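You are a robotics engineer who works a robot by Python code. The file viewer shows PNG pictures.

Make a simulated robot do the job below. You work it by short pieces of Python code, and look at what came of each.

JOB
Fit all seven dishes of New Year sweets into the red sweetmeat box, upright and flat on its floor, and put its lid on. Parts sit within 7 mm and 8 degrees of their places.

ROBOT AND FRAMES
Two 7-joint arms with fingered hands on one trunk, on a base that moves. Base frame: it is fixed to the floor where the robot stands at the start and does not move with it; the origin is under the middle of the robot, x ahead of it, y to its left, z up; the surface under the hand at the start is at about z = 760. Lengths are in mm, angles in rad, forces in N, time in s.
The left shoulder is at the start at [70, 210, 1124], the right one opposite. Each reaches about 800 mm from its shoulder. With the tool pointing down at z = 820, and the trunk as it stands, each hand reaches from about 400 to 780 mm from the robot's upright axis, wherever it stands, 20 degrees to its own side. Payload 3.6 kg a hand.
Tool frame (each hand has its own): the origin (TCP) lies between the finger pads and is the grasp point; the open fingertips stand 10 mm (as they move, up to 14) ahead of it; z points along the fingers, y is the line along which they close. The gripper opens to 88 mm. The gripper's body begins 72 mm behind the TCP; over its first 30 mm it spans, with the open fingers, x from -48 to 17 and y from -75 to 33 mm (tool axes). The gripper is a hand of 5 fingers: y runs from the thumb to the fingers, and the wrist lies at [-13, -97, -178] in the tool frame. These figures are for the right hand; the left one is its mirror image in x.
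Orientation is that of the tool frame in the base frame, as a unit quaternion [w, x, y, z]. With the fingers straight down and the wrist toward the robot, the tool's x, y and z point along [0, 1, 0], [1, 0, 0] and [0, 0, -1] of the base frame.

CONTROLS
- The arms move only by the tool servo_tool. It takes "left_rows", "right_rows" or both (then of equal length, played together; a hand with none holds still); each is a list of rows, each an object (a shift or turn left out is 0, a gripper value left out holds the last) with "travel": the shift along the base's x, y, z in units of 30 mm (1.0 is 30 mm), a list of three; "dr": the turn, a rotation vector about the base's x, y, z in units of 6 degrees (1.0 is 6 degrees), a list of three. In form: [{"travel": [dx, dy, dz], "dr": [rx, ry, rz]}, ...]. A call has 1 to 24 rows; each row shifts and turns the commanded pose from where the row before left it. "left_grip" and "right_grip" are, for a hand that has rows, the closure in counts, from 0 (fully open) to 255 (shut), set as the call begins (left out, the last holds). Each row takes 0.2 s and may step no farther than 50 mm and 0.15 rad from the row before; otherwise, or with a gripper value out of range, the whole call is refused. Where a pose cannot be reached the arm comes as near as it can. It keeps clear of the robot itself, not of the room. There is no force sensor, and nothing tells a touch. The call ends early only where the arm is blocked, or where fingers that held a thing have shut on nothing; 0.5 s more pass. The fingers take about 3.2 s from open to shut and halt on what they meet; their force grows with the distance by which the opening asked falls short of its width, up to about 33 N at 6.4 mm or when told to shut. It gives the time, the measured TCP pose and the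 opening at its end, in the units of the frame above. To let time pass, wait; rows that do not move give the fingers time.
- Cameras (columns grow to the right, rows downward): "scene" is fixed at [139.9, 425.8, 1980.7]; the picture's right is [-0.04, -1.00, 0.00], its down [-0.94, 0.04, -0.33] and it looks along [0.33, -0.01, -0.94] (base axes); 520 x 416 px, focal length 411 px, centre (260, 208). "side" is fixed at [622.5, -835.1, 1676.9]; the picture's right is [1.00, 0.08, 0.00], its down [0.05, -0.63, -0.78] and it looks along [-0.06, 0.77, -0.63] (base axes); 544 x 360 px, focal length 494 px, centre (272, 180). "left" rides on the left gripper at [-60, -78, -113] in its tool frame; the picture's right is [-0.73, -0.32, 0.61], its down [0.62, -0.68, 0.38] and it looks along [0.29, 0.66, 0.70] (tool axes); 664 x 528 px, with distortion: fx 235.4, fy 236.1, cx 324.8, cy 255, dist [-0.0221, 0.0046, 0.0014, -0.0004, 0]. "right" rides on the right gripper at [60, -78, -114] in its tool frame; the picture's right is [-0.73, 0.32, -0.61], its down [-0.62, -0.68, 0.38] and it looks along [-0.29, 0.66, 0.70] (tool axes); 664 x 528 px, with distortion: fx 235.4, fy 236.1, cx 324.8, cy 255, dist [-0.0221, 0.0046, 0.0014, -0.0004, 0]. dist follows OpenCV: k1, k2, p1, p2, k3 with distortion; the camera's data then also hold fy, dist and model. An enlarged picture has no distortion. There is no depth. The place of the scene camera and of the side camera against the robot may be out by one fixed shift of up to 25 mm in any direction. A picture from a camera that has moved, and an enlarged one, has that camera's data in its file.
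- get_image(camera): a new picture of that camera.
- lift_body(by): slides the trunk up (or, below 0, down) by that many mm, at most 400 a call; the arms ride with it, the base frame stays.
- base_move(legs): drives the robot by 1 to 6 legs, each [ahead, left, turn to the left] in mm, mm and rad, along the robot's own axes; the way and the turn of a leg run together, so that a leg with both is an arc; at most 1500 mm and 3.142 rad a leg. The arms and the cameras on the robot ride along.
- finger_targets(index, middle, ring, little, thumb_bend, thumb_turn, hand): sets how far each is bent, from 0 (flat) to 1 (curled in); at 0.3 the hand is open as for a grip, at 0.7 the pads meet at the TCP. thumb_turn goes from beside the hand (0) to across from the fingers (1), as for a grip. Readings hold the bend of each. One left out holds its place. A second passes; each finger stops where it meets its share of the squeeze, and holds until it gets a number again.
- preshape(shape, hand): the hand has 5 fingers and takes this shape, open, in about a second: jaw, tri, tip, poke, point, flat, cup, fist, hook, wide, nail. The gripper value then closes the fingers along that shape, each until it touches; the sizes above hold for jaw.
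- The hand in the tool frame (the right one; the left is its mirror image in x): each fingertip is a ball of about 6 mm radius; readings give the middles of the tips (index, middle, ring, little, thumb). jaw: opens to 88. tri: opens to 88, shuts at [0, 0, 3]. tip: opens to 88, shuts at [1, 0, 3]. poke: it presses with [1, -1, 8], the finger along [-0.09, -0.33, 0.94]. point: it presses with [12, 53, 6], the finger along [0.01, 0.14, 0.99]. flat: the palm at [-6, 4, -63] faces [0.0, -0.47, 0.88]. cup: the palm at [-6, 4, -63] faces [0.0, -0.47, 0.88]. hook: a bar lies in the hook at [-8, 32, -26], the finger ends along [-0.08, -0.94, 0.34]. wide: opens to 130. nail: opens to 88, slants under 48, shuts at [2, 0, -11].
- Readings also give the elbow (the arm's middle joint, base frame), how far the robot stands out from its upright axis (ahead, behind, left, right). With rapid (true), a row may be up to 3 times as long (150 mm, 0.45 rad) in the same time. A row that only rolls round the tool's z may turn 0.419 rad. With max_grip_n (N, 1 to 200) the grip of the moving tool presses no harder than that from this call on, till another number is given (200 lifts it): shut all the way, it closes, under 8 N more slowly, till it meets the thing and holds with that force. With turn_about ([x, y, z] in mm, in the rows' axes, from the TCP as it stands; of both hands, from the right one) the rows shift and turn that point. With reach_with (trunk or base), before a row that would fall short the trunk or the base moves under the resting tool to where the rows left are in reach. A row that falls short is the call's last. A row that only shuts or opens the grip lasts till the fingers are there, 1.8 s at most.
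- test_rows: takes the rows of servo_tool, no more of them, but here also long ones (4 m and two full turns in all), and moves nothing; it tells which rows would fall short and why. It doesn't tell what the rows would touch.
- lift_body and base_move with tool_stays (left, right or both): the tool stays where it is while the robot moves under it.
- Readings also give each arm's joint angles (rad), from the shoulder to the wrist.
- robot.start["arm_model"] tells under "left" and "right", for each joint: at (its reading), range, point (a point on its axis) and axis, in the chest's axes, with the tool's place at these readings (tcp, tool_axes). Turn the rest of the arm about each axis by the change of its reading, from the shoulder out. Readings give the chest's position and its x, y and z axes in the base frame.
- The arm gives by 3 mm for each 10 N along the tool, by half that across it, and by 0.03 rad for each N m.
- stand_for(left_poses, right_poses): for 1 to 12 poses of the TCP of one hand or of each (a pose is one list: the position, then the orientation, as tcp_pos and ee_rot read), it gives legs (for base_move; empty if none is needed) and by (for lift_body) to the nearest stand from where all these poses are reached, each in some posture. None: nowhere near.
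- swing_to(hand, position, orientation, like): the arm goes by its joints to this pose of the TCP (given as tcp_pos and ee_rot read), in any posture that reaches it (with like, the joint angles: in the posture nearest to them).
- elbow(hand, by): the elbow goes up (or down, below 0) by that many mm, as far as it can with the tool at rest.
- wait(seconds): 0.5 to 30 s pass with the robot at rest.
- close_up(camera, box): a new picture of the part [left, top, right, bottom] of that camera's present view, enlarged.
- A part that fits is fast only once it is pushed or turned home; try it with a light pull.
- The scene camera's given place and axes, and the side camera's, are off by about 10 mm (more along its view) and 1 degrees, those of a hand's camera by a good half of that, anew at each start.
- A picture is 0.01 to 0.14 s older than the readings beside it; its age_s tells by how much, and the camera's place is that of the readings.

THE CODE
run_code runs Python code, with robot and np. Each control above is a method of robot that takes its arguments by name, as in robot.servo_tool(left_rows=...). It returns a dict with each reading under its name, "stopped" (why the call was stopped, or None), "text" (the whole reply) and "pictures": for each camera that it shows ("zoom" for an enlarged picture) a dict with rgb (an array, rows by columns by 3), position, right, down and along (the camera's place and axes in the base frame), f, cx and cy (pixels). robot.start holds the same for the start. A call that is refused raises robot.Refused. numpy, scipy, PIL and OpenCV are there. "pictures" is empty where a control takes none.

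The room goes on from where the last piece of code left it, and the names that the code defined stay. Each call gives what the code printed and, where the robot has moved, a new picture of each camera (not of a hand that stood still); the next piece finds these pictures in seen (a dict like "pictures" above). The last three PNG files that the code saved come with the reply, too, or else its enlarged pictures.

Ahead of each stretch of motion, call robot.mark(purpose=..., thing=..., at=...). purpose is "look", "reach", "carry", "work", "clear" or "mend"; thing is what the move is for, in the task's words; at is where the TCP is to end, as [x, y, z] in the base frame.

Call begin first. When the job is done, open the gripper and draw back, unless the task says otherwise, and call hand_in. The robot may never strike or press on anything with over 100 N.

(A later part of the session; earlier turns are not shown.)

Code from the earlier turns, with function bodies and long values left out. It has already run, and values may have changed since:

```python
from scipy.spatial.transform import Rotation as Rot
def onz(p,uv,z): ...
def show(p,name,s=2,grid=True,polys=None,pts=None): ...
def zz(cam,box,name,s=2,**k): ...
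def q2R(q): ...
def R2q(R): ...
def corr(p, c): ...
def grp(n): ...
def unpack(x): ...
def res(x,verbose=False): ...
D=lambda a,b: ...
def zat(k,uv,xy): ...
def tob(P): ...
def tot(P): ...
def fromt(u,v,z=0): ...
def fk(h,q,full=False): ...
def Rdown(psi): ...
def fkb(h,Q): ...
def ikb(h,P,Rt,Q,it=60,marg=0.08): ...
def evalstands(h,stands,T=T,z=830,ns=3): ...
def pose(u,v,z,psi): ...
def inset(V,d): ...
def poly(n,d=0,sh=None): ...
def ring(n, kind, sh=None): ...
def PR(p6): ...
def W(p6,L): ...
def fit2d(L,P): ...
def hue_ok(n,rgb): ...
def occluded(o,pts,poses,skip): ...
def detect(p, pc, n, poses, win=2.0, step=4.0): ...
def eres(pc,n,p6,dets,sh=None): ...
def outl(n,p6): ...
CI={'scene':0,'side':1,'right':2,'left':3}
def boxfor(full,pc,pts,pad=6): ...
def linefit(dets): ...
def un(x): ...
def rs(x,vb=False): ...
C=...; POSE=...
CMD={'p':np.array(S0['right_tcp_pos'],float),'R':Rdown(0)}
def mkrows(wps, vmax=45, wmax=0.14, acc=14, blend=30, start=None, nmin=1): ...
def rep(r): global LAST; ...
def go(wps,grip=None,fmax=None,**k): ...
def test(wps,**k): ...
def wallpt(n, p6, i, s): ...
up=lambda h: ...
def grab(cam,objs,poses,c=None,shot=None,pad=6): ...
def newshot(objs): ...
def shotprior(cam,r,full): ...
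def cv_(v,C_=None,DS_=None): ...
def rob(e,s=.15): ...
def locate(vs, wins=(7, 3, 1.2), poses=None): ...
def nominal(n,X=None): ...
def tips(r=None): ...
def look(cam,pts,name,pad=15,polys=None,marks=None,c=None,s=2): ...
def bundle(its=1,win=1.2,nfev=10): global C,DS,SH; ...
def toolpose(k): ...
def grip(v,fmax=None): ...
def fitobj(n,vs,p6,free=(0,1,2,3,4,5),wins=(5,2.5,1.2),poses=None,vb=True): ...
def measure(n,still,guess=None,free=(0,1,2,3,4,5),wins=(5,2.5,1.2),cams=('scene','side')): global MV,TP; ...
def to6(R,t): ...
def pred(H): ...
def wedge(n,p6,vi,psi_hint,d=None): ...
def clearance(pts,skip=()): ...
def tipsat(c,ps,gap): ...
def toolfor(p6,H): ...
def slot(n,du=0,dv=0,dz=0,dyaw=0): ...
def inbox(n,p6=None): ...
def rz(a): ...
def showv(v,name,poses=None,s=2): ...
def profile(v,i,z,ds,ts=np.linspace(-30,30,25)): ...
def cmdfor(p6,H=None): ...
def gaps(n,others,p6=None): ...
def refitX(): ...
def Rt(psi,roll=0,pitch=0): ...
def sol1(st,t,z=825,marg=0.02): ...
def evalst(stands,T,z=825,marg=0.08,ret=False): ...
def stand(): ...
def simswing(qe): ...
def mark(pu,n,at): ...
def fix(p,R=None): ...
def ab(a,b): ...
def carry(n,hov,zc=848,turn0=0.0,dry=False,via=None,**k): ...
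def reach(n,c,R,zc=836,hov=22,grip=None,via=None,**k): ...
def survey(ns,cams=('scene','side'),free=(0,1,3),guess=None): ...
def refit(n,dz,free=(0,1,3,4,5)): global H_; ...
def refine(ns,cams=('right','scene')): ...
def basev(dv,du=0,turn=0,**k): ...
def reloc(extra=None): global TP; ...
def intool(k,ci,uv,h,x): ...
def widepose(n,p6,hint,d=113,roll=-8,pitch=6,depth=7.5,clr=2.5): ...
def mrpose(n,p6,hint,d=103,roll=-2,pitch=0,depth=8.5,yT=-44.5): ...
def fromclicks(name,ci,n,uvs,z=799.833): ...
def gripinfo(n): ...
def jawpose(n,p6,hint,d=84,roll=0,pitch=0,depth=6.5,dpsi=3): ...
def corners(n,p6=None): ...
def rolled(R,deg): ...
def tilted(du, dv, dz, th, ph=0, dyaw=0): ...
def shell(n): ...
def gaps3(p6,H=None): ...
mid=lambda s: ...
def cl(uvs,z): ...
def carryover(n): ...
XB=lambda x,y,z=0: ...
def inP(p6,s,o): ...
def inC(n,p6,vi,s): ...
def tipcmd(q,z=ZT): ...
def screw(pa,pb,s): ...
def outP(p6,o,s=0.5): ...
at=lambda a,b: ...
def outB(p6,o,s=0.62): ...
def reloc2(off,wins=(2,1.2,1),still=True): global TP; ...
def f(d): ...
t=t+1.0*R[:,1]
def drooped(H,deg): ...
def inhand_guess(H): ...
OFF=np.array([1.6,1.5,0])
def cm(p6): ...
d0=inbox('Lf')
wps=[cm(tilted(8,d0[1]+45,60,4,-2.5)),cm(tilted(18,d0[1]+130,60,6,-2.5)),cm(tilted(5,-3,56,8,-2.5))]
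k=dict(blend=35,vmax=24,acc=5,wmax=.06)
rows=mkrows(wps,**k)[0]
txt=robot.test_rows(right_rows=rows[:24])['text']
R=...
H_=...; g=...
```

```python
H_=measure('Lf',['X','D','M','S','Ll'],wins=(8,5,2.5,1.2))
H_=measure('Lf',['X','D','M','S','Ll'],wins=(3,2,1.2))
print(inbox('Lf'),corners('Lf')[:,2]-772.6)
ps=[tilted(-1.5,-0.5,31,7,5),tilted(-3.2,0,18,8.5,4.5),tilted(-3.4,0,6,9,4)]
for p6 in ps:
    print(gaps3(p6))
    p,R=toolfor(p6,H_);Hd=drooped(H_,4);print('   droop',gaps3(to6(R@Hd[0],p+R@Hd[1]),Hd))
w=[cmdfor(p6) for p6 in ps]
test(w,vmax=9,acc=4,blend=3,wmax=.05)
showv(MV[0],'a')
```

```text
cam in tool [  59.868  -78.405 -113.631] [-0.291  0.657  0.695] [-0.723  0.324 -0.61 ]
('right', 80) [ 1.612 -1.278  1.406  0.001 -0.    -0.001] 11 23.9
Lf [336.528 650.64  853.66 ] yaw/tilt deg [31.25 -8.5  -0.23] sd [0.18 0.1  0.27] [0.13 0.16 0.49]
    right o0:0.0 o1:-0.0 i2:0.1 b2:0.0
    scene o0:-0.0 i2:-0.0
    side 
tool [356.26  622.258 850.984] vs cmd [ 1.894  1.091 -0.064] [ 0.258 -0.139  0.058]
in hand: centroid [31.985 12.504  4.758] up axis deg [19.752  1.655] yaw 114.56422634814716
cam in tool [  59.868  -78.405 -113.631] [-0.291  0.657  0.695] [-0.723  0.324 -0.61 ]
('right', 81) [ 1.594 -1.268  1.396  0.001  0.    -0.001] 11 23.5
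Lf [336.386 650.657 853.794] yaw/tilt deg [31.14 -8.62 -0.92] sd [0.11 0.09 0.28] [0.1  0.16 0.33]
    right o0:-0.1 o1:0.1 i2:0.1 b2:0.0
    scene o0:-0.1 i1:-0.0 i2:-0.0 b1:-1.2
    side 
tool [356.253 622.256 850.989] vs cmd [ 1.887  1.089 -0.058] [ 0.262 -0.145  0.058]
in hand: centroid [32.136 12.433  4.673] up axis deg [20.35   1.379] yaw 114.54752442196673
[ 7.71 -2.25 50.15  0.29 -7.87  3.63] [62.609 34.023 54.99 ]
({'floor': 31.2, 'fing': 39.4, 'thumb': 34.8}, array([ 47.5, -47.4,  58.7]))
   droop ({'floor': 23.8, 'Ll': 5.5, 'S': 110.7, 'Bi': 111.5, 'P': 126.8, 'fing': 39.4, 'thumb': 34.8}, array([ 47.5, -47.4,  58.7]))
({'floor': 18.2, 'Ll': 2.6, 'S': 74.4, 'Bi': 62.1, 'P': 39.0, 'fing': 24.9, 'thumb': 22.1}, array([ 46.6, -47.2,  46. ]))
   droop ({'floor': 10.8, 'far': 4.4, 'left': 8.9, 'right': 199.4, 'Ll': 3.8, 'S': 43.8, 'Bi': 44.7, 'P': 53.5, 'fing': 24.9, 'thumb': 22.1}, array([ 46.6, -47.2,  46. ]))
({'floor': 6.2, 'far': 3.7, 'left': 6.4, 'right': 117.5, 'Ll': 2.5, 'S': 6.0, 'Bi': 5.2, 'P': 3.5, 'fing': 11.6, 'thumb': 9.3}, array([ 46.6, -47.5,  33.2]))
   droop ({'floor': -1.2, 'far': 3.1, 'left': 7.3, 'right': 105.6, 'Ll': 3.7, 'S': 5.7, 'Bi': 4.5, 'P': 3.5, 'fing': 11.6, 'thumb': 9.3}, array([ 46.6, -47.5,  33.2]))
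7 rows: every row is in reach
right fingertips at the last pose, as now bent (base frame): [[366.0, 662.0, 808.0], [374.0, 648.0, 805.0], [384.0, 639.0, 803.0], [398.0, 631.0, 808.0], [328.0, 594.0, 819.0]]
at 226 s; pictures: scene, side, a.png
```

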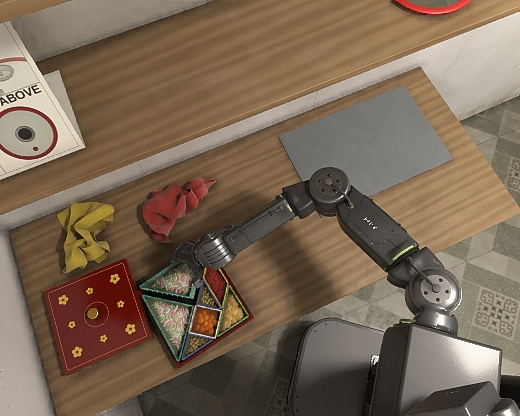

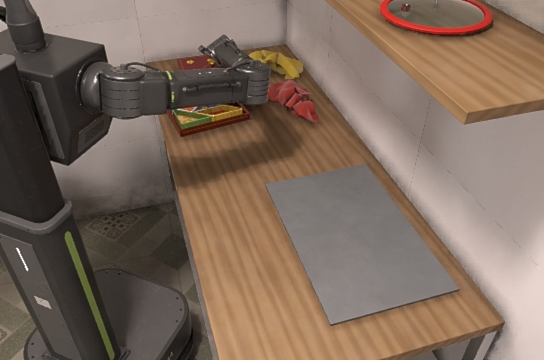

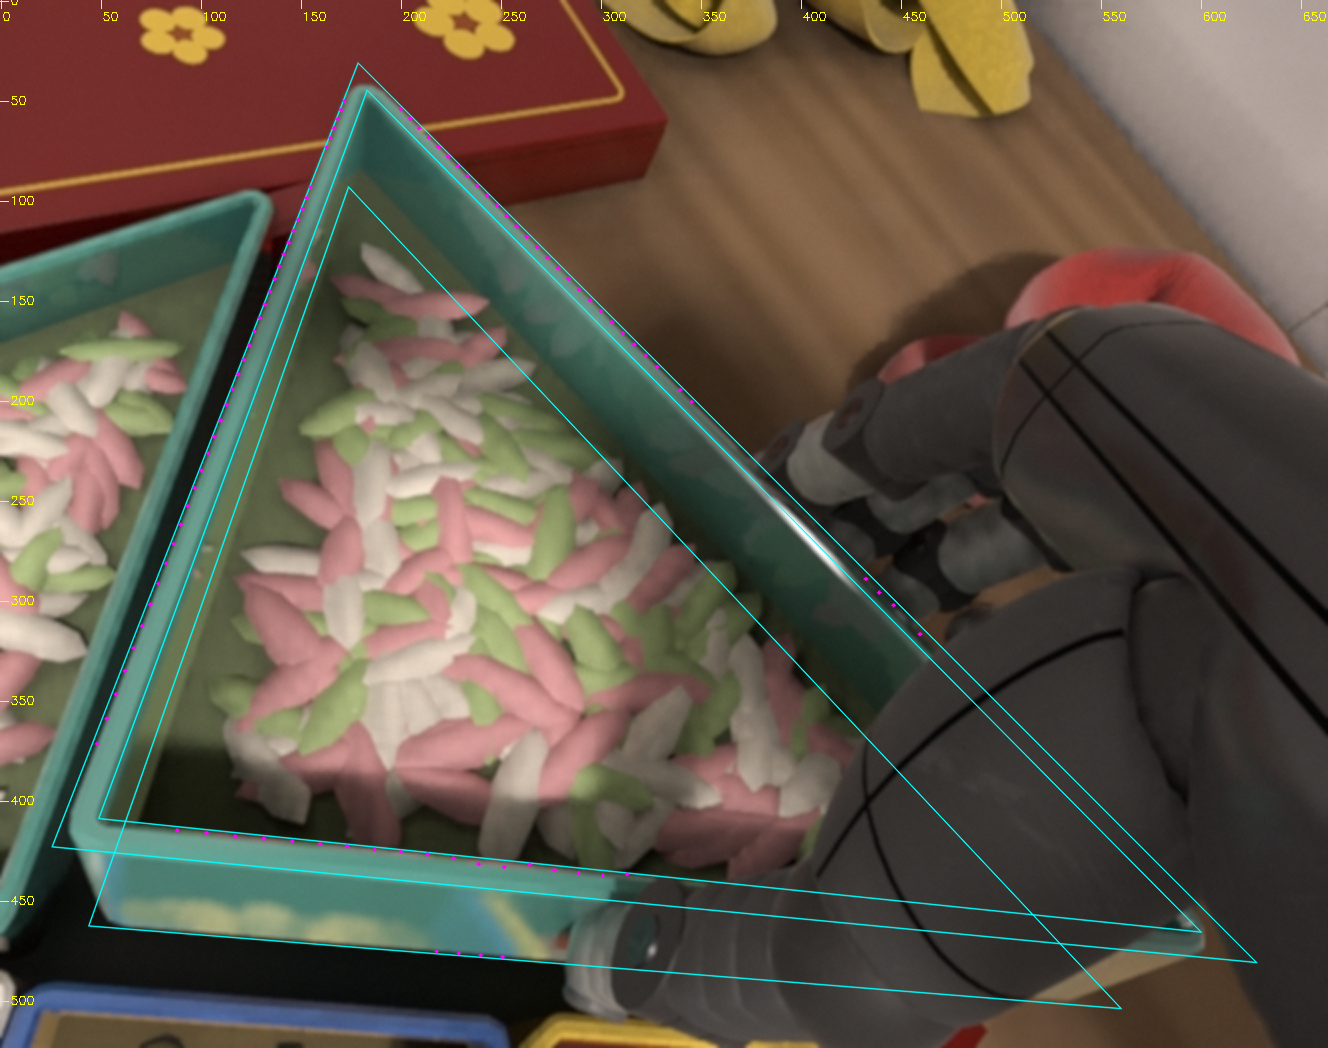

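```python
go(w,vmax=9,acc=4,blend=3,wmax=.05)
g=pred(drooped(H_,1));g[:3]+=[1.5,1,0]
H_=measure('Lf',['X','D','M','S','Ll'],guess=g,wins=(6,4,2.5,1.2))
H_=measure('Lf',['X','D','M','S','Ll'],wins=(3,2,1.2))
gripinfo('Lf');print(inbox('Lf'),corners('Lf')[:,2]-772.6);print(gaps3(POSE['Lf']))
showv(MV[0],'a')
look('scene',W(POSE['X'],[[-125,-125,0],[125,125,20],[-125,125,0],[125,-125,20]]),'b',pad=5)
```

```text
t 228.1 stopped None tcp [347.2 622.2 816.8] err [ 0.679 -0.214  0.057] rot err deg [ 0.238 -0.222  0.116]
 gap 52.6 [0.33, 0.41, 0.43, 0.43, 0.54, 1.0] [[5.3, 44.7, 4.0], [-10.0, 37.4, 4.3], [-23.5, 35.9, -0.3], [-35.6, 36.9, -11.3], [-1.9, -34.5, 2.4]]
 q [1.251, 0.723, -1.51, 1.492, 0.976, -0.901, 1.358] elbow [475.9, 250.2, 1045.8] base [8.6, 78.2, 1.257] chest [7.9, 82.2, 1122.7]
cam in tool [  61.267  -78.303 -114.001] [-0.292  0.657  0.695] [-0.725  0.322 -0.609]
('right', 82) [ 2.517 -0.776  2.298  0.001 -0.003 -0.   ] 11 20.4
Lf [328.33  652.406 819.638] yaw/tilt deg [31.79 -9.97  3.33] sd [0.12 0.08 0.31] [0.1  0.16 0.29]
    right o0:-0.1 o1:-0.3 i2:0.1 b2:0.1
    scene o0:0.1 i1:-0.1 i2:0.1 b1:-0.1 b2:0.0
    side 
tool [348.59  623.664 816.52 ] vs cmd [ 2.069  1.25  -0.223] [ 0.266 -0.152  0.086]
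in hand: centroid [32.345 12.204  7.152] up axis deg [23.112  1.695] yaw 113.59551782194325
cam in tool [  61.267  -78.303 -114.001] [-0.292  0.657  0.695] [-0.725  0.322 -0.609]
('right', 83) [ 2.918 -1.279  1.571 -0.001 -0.002 -0.001] 10 17.7
Lf [328.177 652.229 820.595] yaw/tilt deg [ 31.68 -10.16   3.12] sd [0.11 0.09 0.31] [0.09 0.16 0.26]
    right o0:0.1 o1:-0.5 i2:-0.1 b2:0.1
    scene o0:0.0 i1:-0.1 i2:0.1 b1:0.1 b2:-0.0
    side 
tool [348.807 623.43  817.406] vs cmd [2.286 1.015 0.663] [ 0.144 -0.173  0.098]
in hand: centroid [32.697 12.031  7.164] up axis deg [23.292  1.65 ] yaw 113.67458382979102
along bisector [89.  74.8 60.6 45.1 78.3] depth [ 7.3 14.  15.3 10.2 11.1] [('Lf', -2.1), ('Lf', -3.6), ('Lf', 0.8), ('Lf', 8.8), ('Bi', -1.3)]
[ 1.47  3.31 16.95  0.84 -7.13  7.89] [25.449 -0.021 27.226]
({'floor': 0.1, 'far': 4.5, 'left': 6.5, 'right': 116.0, 'Ll': 1.8, 'S': 5.0, 'Bi': 3.9, 'P': 3.6, 'fing': 12.3, 'thumb': 10.0}, array([ 47. , -47.8,  33.9]))
at 228 s; pictures: scene, right, side, a.png, b.png
```

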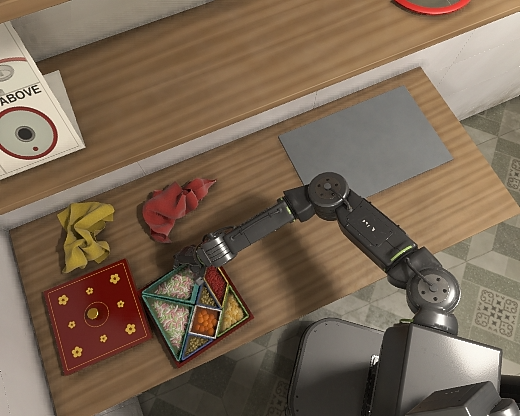

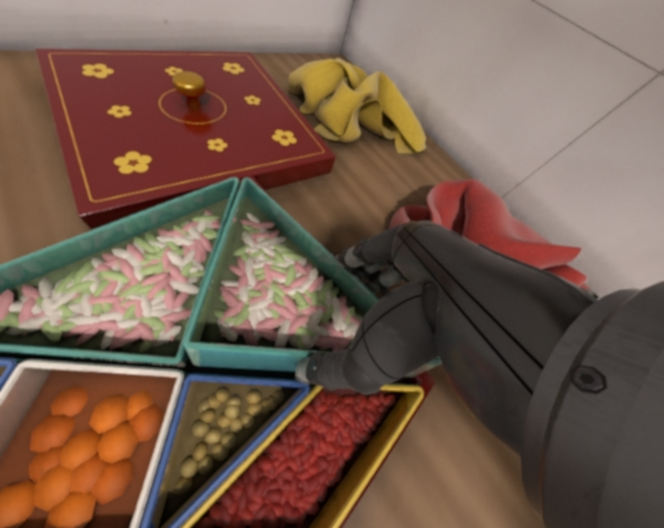

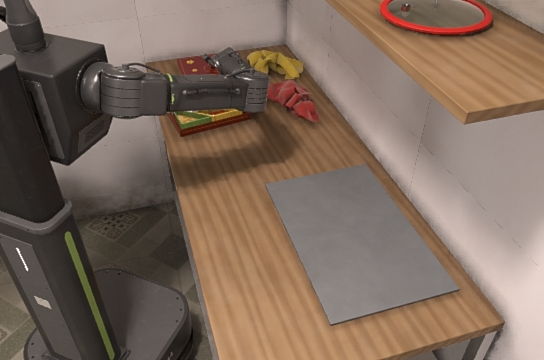

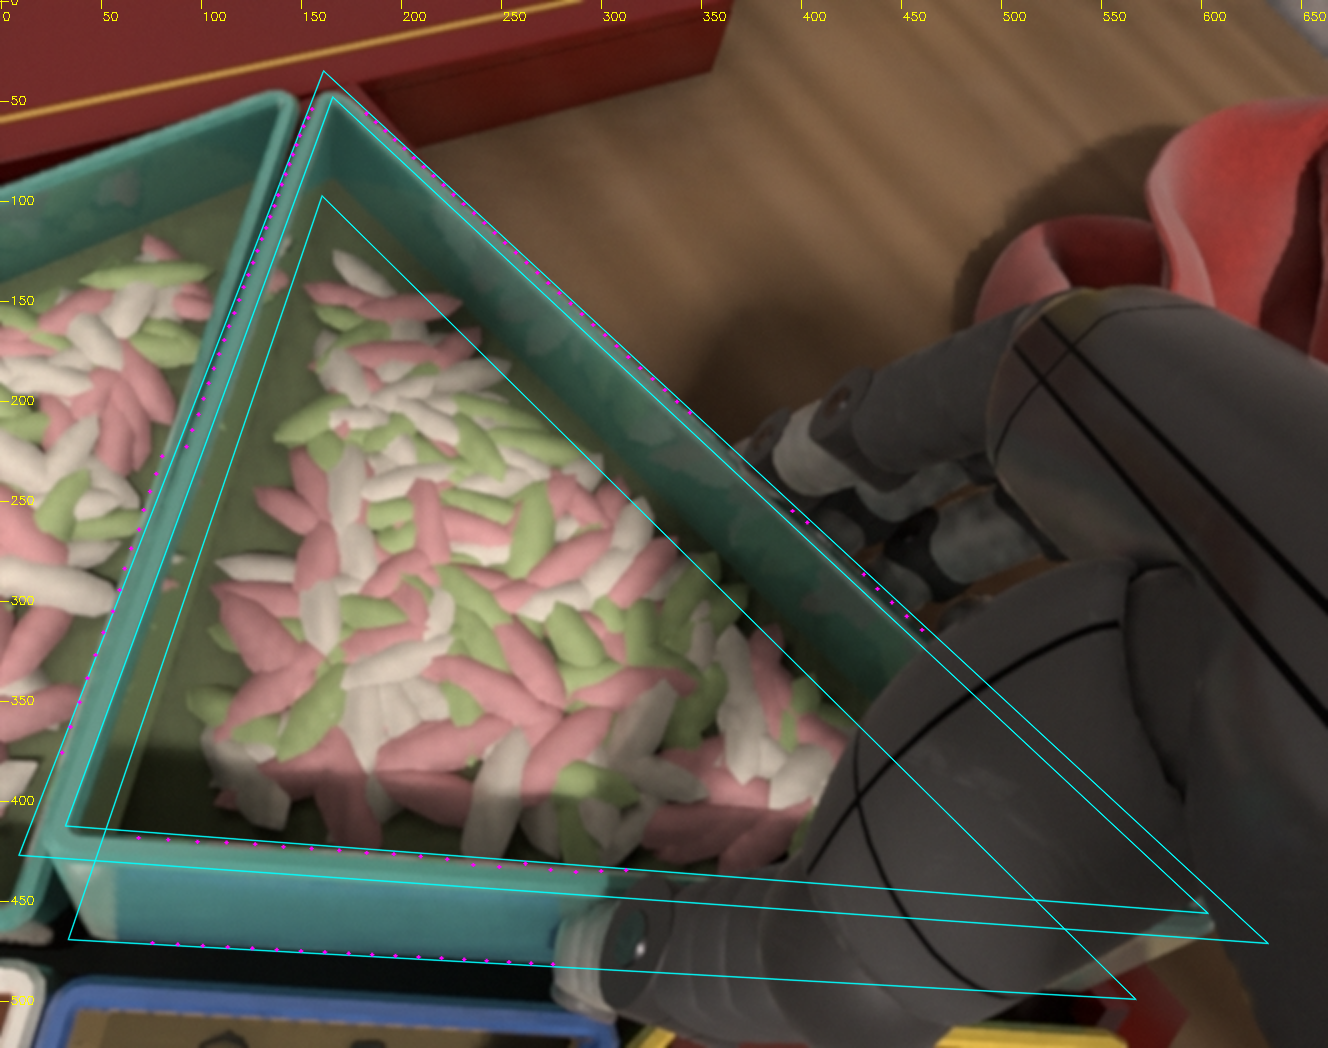

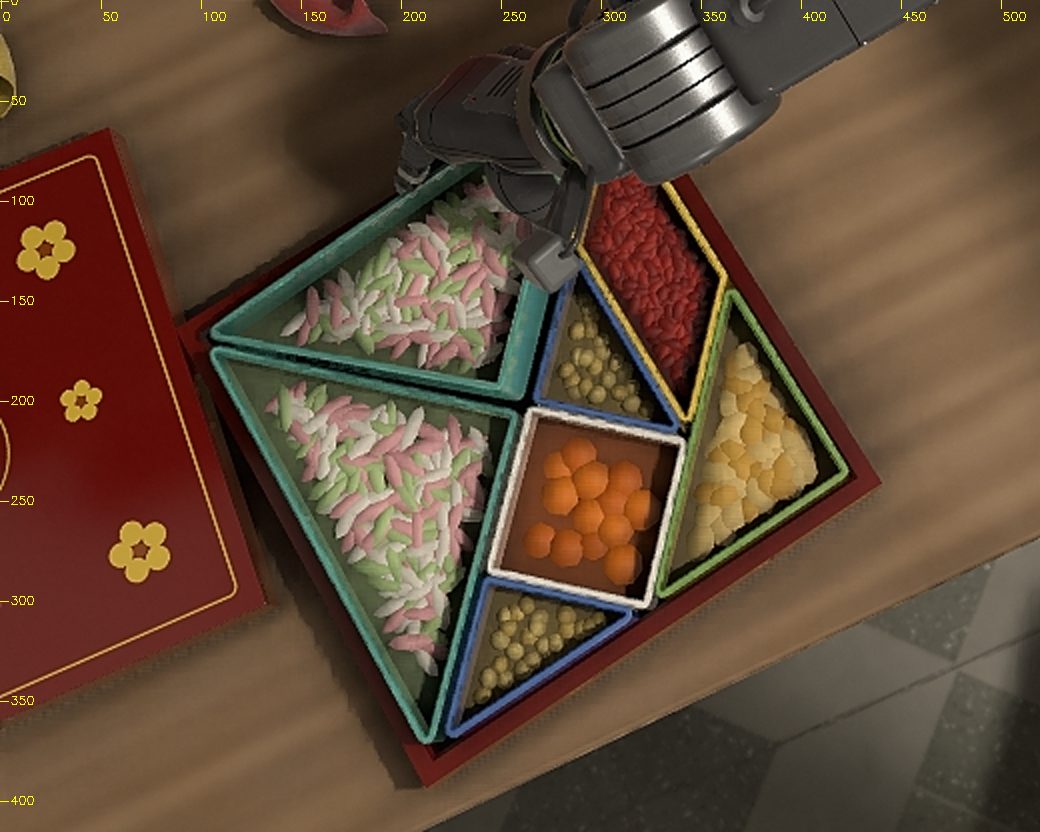

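```python
Hn=drooped(H_,-1.5)
for a in [(-2.8,-0.3,0,9.5,2.8),(-2.8,0,0,9,3),(-2.6,0.3,0,8.5,3.2)]:
    p6=tilted(*a);print(a,gaps3(p6,Hn),np.round(corners('Lf',p6)[:,2]-772.6,1))
p6=tilted(-2.7,0.2,0,9,3)
w=[cmdfor(p6,Hn)];print(w[0][0]-CMD['p'])
go(w,vmax=4,acc=2.5,wmax=.03)
g=pred(Hn);g[:3]+=[1.5,1,0]
H_=measure('Lf',['X','D','M','S','Ll'],guess=g,wins=(4,2.5,1.2))
H_=measure('Lf',['X','D','M','S','Ll'],wins=(3,2,1.2))
gripinfo('Lf');print(inbox('Lf'),corners('Lf')[:,2]-772.6);print(gaps3(POSE['Lf']))
showv(MV[0],'a')
```

```text
(-2.8, -0.3, 0, 9.5, 2.8) ({'floor': 0.1, 'far': 2.1, 'left': 6.5, 'right': 6.6, 'Ll': 3.1, 'S': 6.4, 'Bi': 5.1, 'P': 3.3, 'fing': 2.4, 'thumb': 0.7}, array([ 47.6, -48.8,  24.6])) [10.4  0.2 22.5]
(-2.8, 0, 0, 9, 3) ({'floor': 0.1, 'far': 2.2, 'left': 6.1, 'right': 7.2, 'Ll': 2.9, 'S': 6.3, 'Bi': 5.3, 'P': 3.6, 'fing': 3.0, 'thumb': 0.7}, array([ 47.3, -48.4,  24.6])) [11.1  0.2 22. ]
(-2.6, 0.3, 0, 8.5, 3.2) ({'floor': 0.1, 'far': 2.1, 'left': 5.8, 'right': 8.2, 'Ll': 2.8, 'S': 6.5, 'Bi': 5.6, 'P': 3.9, 'fing': 3.6, 'thumb': 0.7}, array([ 47.3, -48. ,  24.6])) [11.8  0.2 21.4]
[ 1.073 -0.387 -8.832]
t 229.2 stopped None tcp [347.6 621.6 807.7] err [ 0.006 -0.427 -0.211] rot err deg [-0.336  0.046 -0.006]
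 gap 52.6 [0.33, 0.41, 0.43, 0.43, 0.54, 0.99] [[4.2, 44.8, 3.5], [-10.0, 37.4, 4.3], [-23.5, 35.9, -0.3], [-35.6, 36.9, -11.3], [0.3, -33.9, 3.6]]
 q [1.216, 0.738, -1.499, 1.497, 0.951, -0.85, 1.391] elbow [477.1, 245.1, 1043.0] base [8.6, 78.2, 1.257] chest [7.7, 81.8, 1122.7]
cam in tool [  59.483  -78.55  -114.928] [-0.289  0.658  0.695] [-0.725  0.324 -0.608]
('right', 84) [ 1.195 -1.547  1.294  0.     0.001 -0.   ] 10 10.1
Lf [329.614 652.052 813.213] yaw/tilt deg [30.89 -7.44  6.3 ] sd [0.09 0.12 0.34] [0.1  0.22 0.28]
    right o0:0.9 o1:-0.1 i2:0.2 b2:-1.6
    scene o0:-0.1 i1:-0.0 i2:-0.1 b1:0.1 b2:0.3
    side 
tool [349.379 622.521 808.712] vs cmd [1.785 0.493 0.801] [-0.208 -0.044  0.029]
in hand: centroid [32.731 12.578  7.315] up axis deg [21.889  1.559] yaw 113.73577731185304
cam in tool [  59.483  -78.55  -114.928] [-0.289  0.658  0.695] [-0.725  0.324 -0.608]
('right', 85) [ 1.194 -1.546  1.292  0.     0.001 -0.   ] 10 10.0
Lf [329.597 651.963 813.411] yaw/tilt deg [30.87 -7.52  6.33] sd [0.1  0.12 0.34] [0.1  0.22 0.27]
    right o0:0.9 o1:-0.2 i2:0.2
    scene o0:-0.0 i1:-0.1 i2:-0.1 b1:0.2 b2:0.2
    side 
tool [349.376 622.52  808.713] vs cmd [1.782 0.492 0.802] [-0.207 -0.044  0.03 ]
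in hand: centroid [32.769 12.469  7.132] up axis deg [21.914  1.639] yaw 113.77517863069825
along bisector [87.4 74.3 60.  44.7 80.5] depth [ 6.6 13.  14.   8.4 10.5] [('Lf', -1.9), ('Lf', -4.1), ('Lf', 0.3), ('Lf', 8.4), ('Lf', -1.6)]
[ 2.55  2.36  9.77  0.03 -3.22  9.29] [10.509 -1.169 21.562]
({'floor': -1.2, 'far': 2.5, 'left': 5.8, 'right': 7.3, 'Ll': 2.2, 'S': 6.0, 'Bi': 5.2, 'P': 3.5, 'fing': 2.9, 'thumb': 0.8}, array([ 46.2, -45.9,  24.7]))
at 229 s; pictures: scene, right, side, a.png
```

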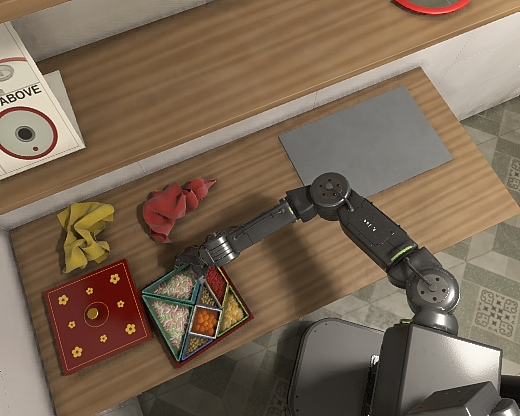

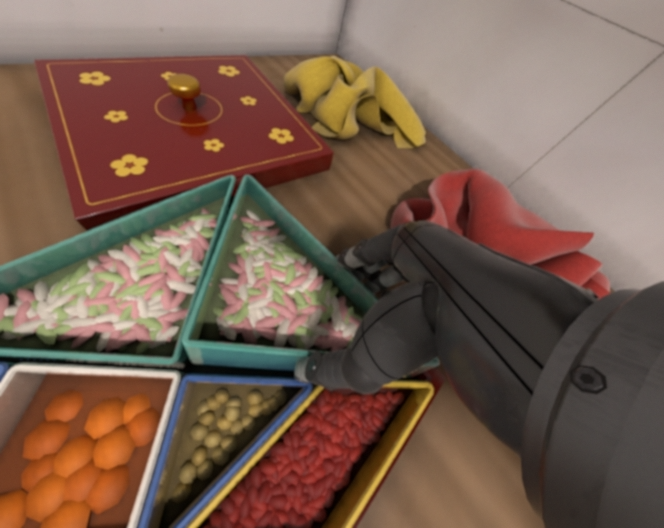

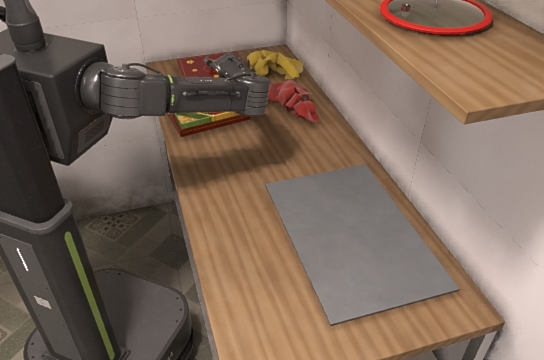

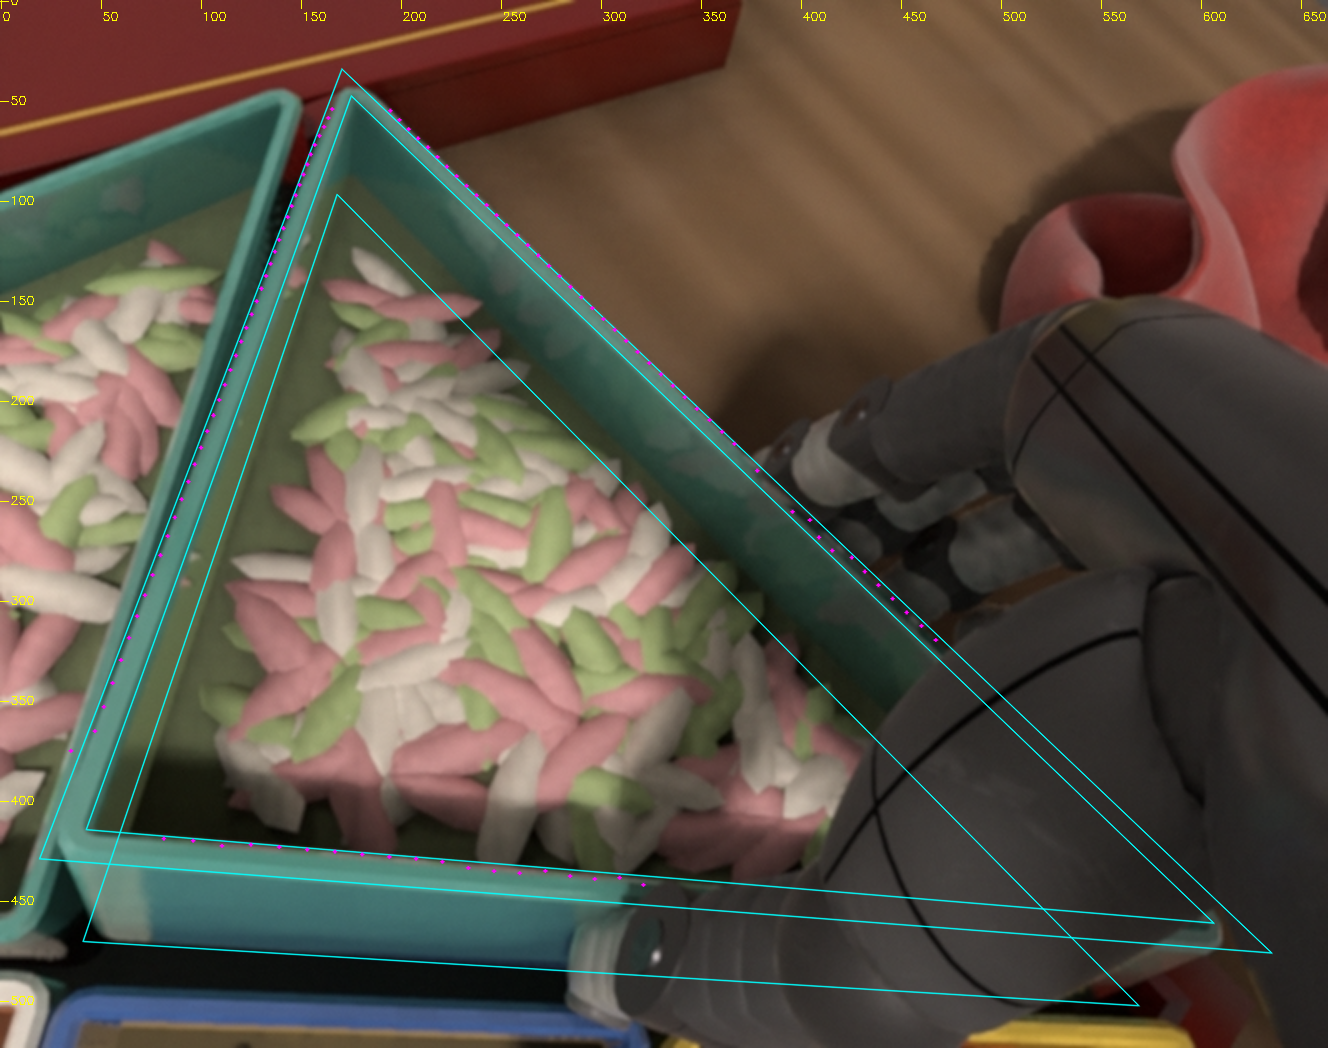

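```python
mark('clear','Lf',CMD['p']+up(50))
grip(20)
g=slot('Lf',-2.5,0.2)
H_=measure('Lf',['X','D','M','S'],guess=g,wins=(5,3,1.2))
H_=measure('Lf',['X','D','M','S'],wins=(3,2,1.2))
gripinfo('Lf');print(inbox('Lf'),corners('Lf')[:,2]-772.6)
showv(MV[0],'a')
survey(['X','D','M','S','Bi','P','Bo','Ll'],cams=('scene',))
look('scene',W(POSE['X'],[[-125,-125,0],[125,125,20],[-125,125,0],[125,-125,20]]),'b',pad=5)
```

```text
t 230.7 stopped None tcp [347.3 622.1 807.4] err [-0.294  0.073 -0.511] rot err deg [-0.239 -0.119  0.111]
 gap 81.1 [0.32, 0.33, 0.33, 0.34, 0.33, 0.98] [[4.5, 47.1, 3.3], [-9.7, 47.3, 3.6], [-23.2, 46.9, -0.7], [-36.4, 44.5, -14.5], [0.3, -47.8, 1.6]]
 q [1.216, 0.737, -1.499, 1.496, 0.948, -0.848, 1.393] elbow [475.2, 247.3, 1038.5] base [8.6, 78.2, 1.257] chest [7.7, 81.9, 1122.7]
cam in tool [  59.288  -78.238 -115.162] [-0.289  0.657  0.696] [-0.727  0.322 -0.606]
('right', 86) [ 1.115 -0.645  1.413  0.002  0.001  0.001] 7 7.3
Lf [325.29  653.51  801.993] yaw/tilt deg [30.07  1.46 -1.19] sd [0.13 0.11 0.3 ] [0.11 0.25 0.47]
    right o0:-0.6 o1:0.2 i2:-0.4 b2:-0.1
    scene o0:-0.2 i1:0.1 i2:0.3 b2:-1.7
    side 
tool [349.143 622.587 807.92 ] vs cmd [1.548 0.56  0.009] [ 0.012 -0.052 -0.045]
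in hand: centroid [32.322 12.872 18.705] up axis deg [22.771 -9.788] yaw 110.7117247099753
cam in tool [  59.288  -78.238 -115.162] [-0.289  0.657  0.696] [-0.727  0.322 -0.606]
('right', 87) [ 1.117 -0.631  1.415  0.002  0.001  0.001] 7 7.5
Lf [325.341 653.442 801.677] yaw/tilt deg [30.16  1.69 -1.6 ] sd [0.13 0.1  0.35] [0.11 0.25 0.47]
    right o0:-0.5 o1:0.5 i2:-0.3 b2:-0.1
    scene o0:-0.1 i1:0.1 i2:0.5 b2:-1.7
    side 
tool [349.141 622.578 807.911] vs cmd [ 1.546  0.551 -0.   ] [ 0.013 -0.049 -0.047]
in hand: centroid [32.128 12.895 18.957] up axis deg [ 22.932 -10.196] yaw 110.46701806541725
along bisector [84.2 71.3 57.2 39.5 74.4] depth [  3.1   9.1  10.5   3.  -13.7] [('Lf', 2.7), ('Lf', 7.7), ('Lf', 13.2), ('Lf', 19.6), ('Bi', -11.0)]
[-0.35  5.81 -1.96 -0.68  0.63 -2.24] [-1.799  0.618 -4.664]
X [265.75  610.993 785.707] yaw/tilt deg [30.76  0.    0.  ] sd [0.08 0.09 0.  ] [0.05 0.   0.  ]
    scene o0:-0.1 o1:0.2 o2:-0.2 o3:0.1
D [250.088 883.486 785.238] yaw/tilt deg [21.24  0.    0.  ] sd [0.08 0.08 0.  ] [0.05 0.   0.  ]
    scene o0:-0.0 o1:0.0 o2:-0.0 o3:0.0
M [239.896 508.733 803.642] yaw/tilt deg [30.85  0.    0.  ] sd [0.12 0.08 0.  ] [0.12 0.   0.  ]
    scene o0:0.1 o1:0.1 i2:-0.1
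S [217.802 579.274 803.642] yaw/tilt deg [30.82  0.    0.  ] sd [0.11 0.1  0.  ] [0.26 0.   0.  ]
    scene o0:-0.2 o3:-0.0 i2:0.2
Bi [282.144 574.995 803.642] yaw/tilt deg [30.82  0.    0.  ] sd [0.12 0.11 0.  ] [0.31 0.   0.  ]
    scene o2:-0.0 i0:-0.0
P [329.561 551.367 803.642] yaw/tilt deg [30.87  0.    0.  ] sd [0.18 0.12 0.  ] [0.16 0.   0.  ]
    scene o0:-0.1 o2:-0.1 i3:-0.0
Bo [159.653 607.099 803.642] yaw/tilt deg [30.73  0.    0.  ] sd [0.17 0.14 0.  ] [0.22 0.   0.  ]
    scene o2:-0.0 i0:0.0
Ll [223.756 672.952 803.642] yaw/tilt deg [30.76  0.    0.  ] sd [0.14 0.1  0.  ] [0.09 0.   0.  ]
    scene o0:-0.1 o2:-0.3 i1:0.1
M [-1.24 -1.37  0.    0.08  0.    0.  ] a,b [-1.85 -0.09] {'near': -0.3, 'right': -0.4, 'S': [-0.4, -0.4, 1.6], 'Bi': [3.8], 'P': [-0.2, -0.2, 2.7], 'Bo': [10.0, 10.0]}
S [-2.46 -2.73  0.    0.06  0.    0.  ] a,b [-3.67 -0.19] {'near': 0.2, 'M': [-0.4, -0.4, 1.6], 'Bi': [0.0, 0.0, 0.1, 1.3], 'P': [5.6, 5.6], 'Bo': [-0.3, -0.3, -0.2, 1.8], 'Ll': [2.9, 3.0, 3.8]}
Bi [-4.32 -2.68  0.    0.06  0.    0.  ] a,b [-4.95  1.16] {'M': [3.8], 'S': [0.0, 0.0, 0.1, 1.3], 'P': [0.1, 0.2, 0.3], 'Ll': [8.8, 8.8]}
P [-3.14 -1.43  0.    0.11  0.    0.  ] a,b [-3.23  1.21] {'right': -0.4, 'M': [-0.2, -0.2, 2.7], 'S': [5.6, 5.6], 'Bi': [0.1, 0.2, 0.3]}
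Bo [-1.56 -4.04  0.   -0.03  0.    0.  ] a,b [-3.96 -1.75] {'near': -0.5, 'M': [10.0, 10.0], 'S': [-0.3, -0.3, -0.2, 1.8], 'Ll': [3.2, 3.2, 4.8]}
Ll [-4.4   1.44  0.   -0.01  0.    0.  ] a,b [-2.09  4.13] {'near': 2.3, 'left': -0.4, 'S': [2.9, 3.0, 3.8], 'Bi': [8.8, 8.8], 'Bo': [3.2, 3.2, 4.8]}
at 231 s; pictures: scene, right, side, a.png, b.png
```

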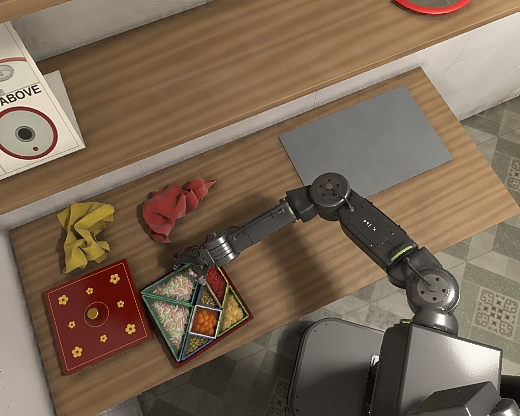

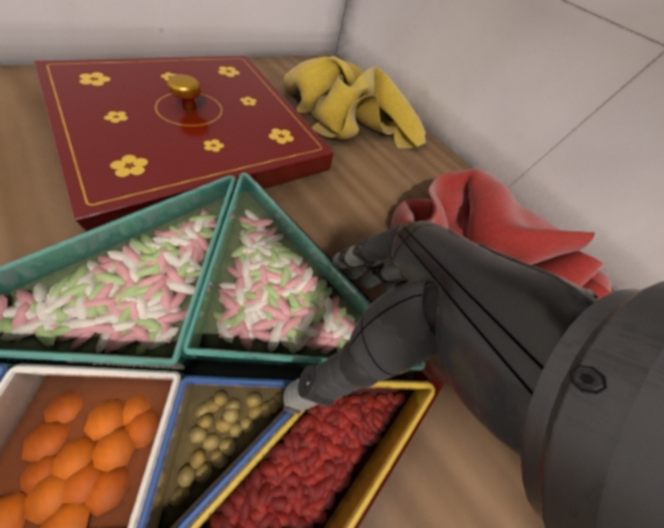

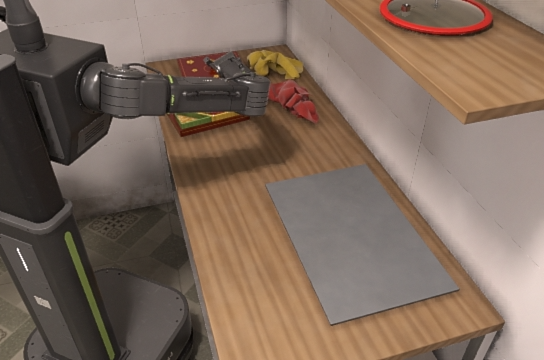

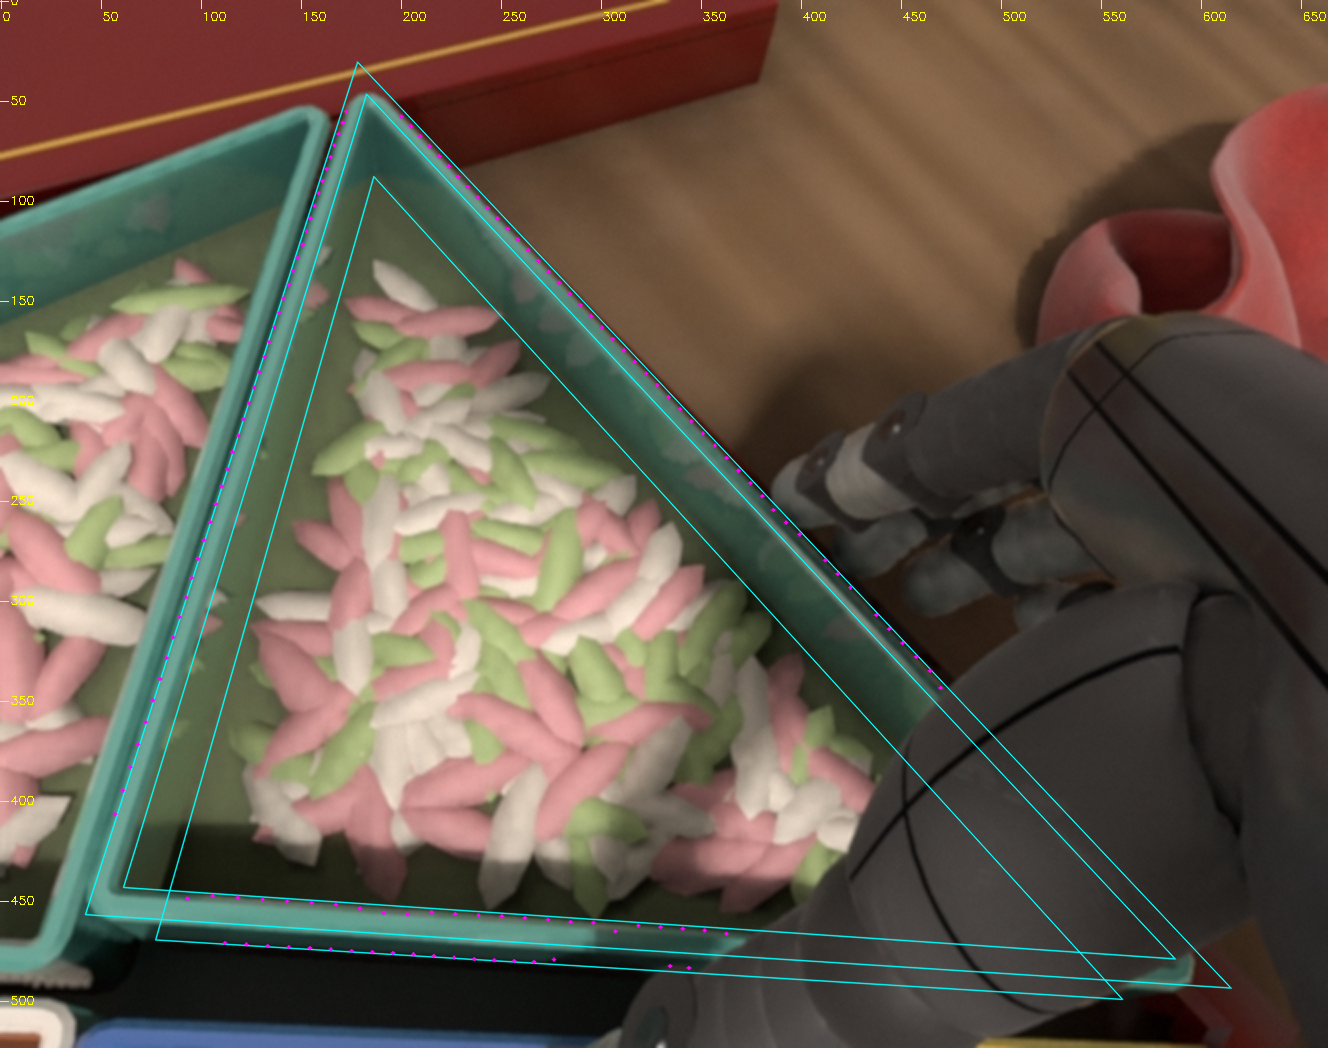

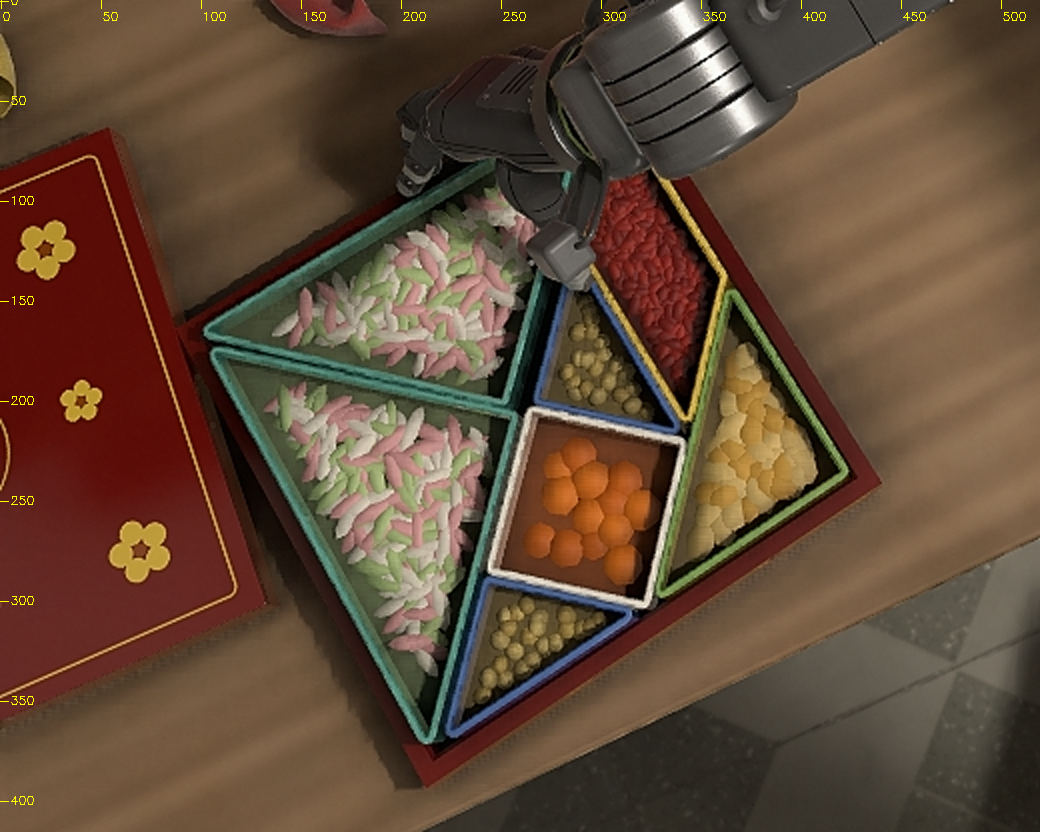

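```python
H_=measure('Lf',['X','D','M','S','Ll','P'],guess=slot('Lf',0,6),free=(0,1,3),wins=(2,1.2,1));print(inbox('Lf'),gaps('Lf',['Ll','Bi','P','S']))
showv(MV[0],'a');showv(MV[1],'b')
survey(['Lf'],cams=('scene',))
```

```text
cam in tool [  59.288  -78.238 -115.162] [-0.289  0.657  0.696] [-0.727  0.322 -0.606]
('right', 88) [ 1.037 -1.643  1.268  0.     0.001 -0.   ] 13 17.1
Lf [325.326 653.291 803.642] yaw/tilt deg [30.18  0.    0.  ] sd [0.08 0.07 0.  ] [0.07 0.   0.  ]
    right o0:0.2 o1:-0.2 i2:0.0
    scene o0:0.1 i1:-0.1 i2:-0.3 b2:-2.1
    side 
tool [349.079 623.137 808.431] vs cmd [1.485 1.109 0.519] [-0.109 -0.054 -0.006]
in hand: centroid [32.295 12.165 17.476] up axis deg [22.669 -8.027] yaw 111.21180289575126
[-0.45  5.88  0.   -0.58  0.    0.  ] {'far': 0.5, 'left': 1.1, 'Ll': [0.5, 1.9, 3.0], 'Bi': [9.9, 10.6, 11.1], 'P': [7.3, 7.8, 8.1], 'S': [9.6, 9.6]}
Lf [325.215 653.221 803.642] yaw/tilt deg [30.02  0.    0.  ] sd [0.1  0.11 0.  ] [0.11 0.   0.  ]
    scene o0:0.1 i1:-0.1 i2:-0.2 b2:-2.2
Lf [-0.58  5.87  0.   -0.74  0.    0.  ] a,b [3.74 4.56] {'far': 0.3, 'left': 1.2}
at 231 s; pictures: a.png, b.png
```

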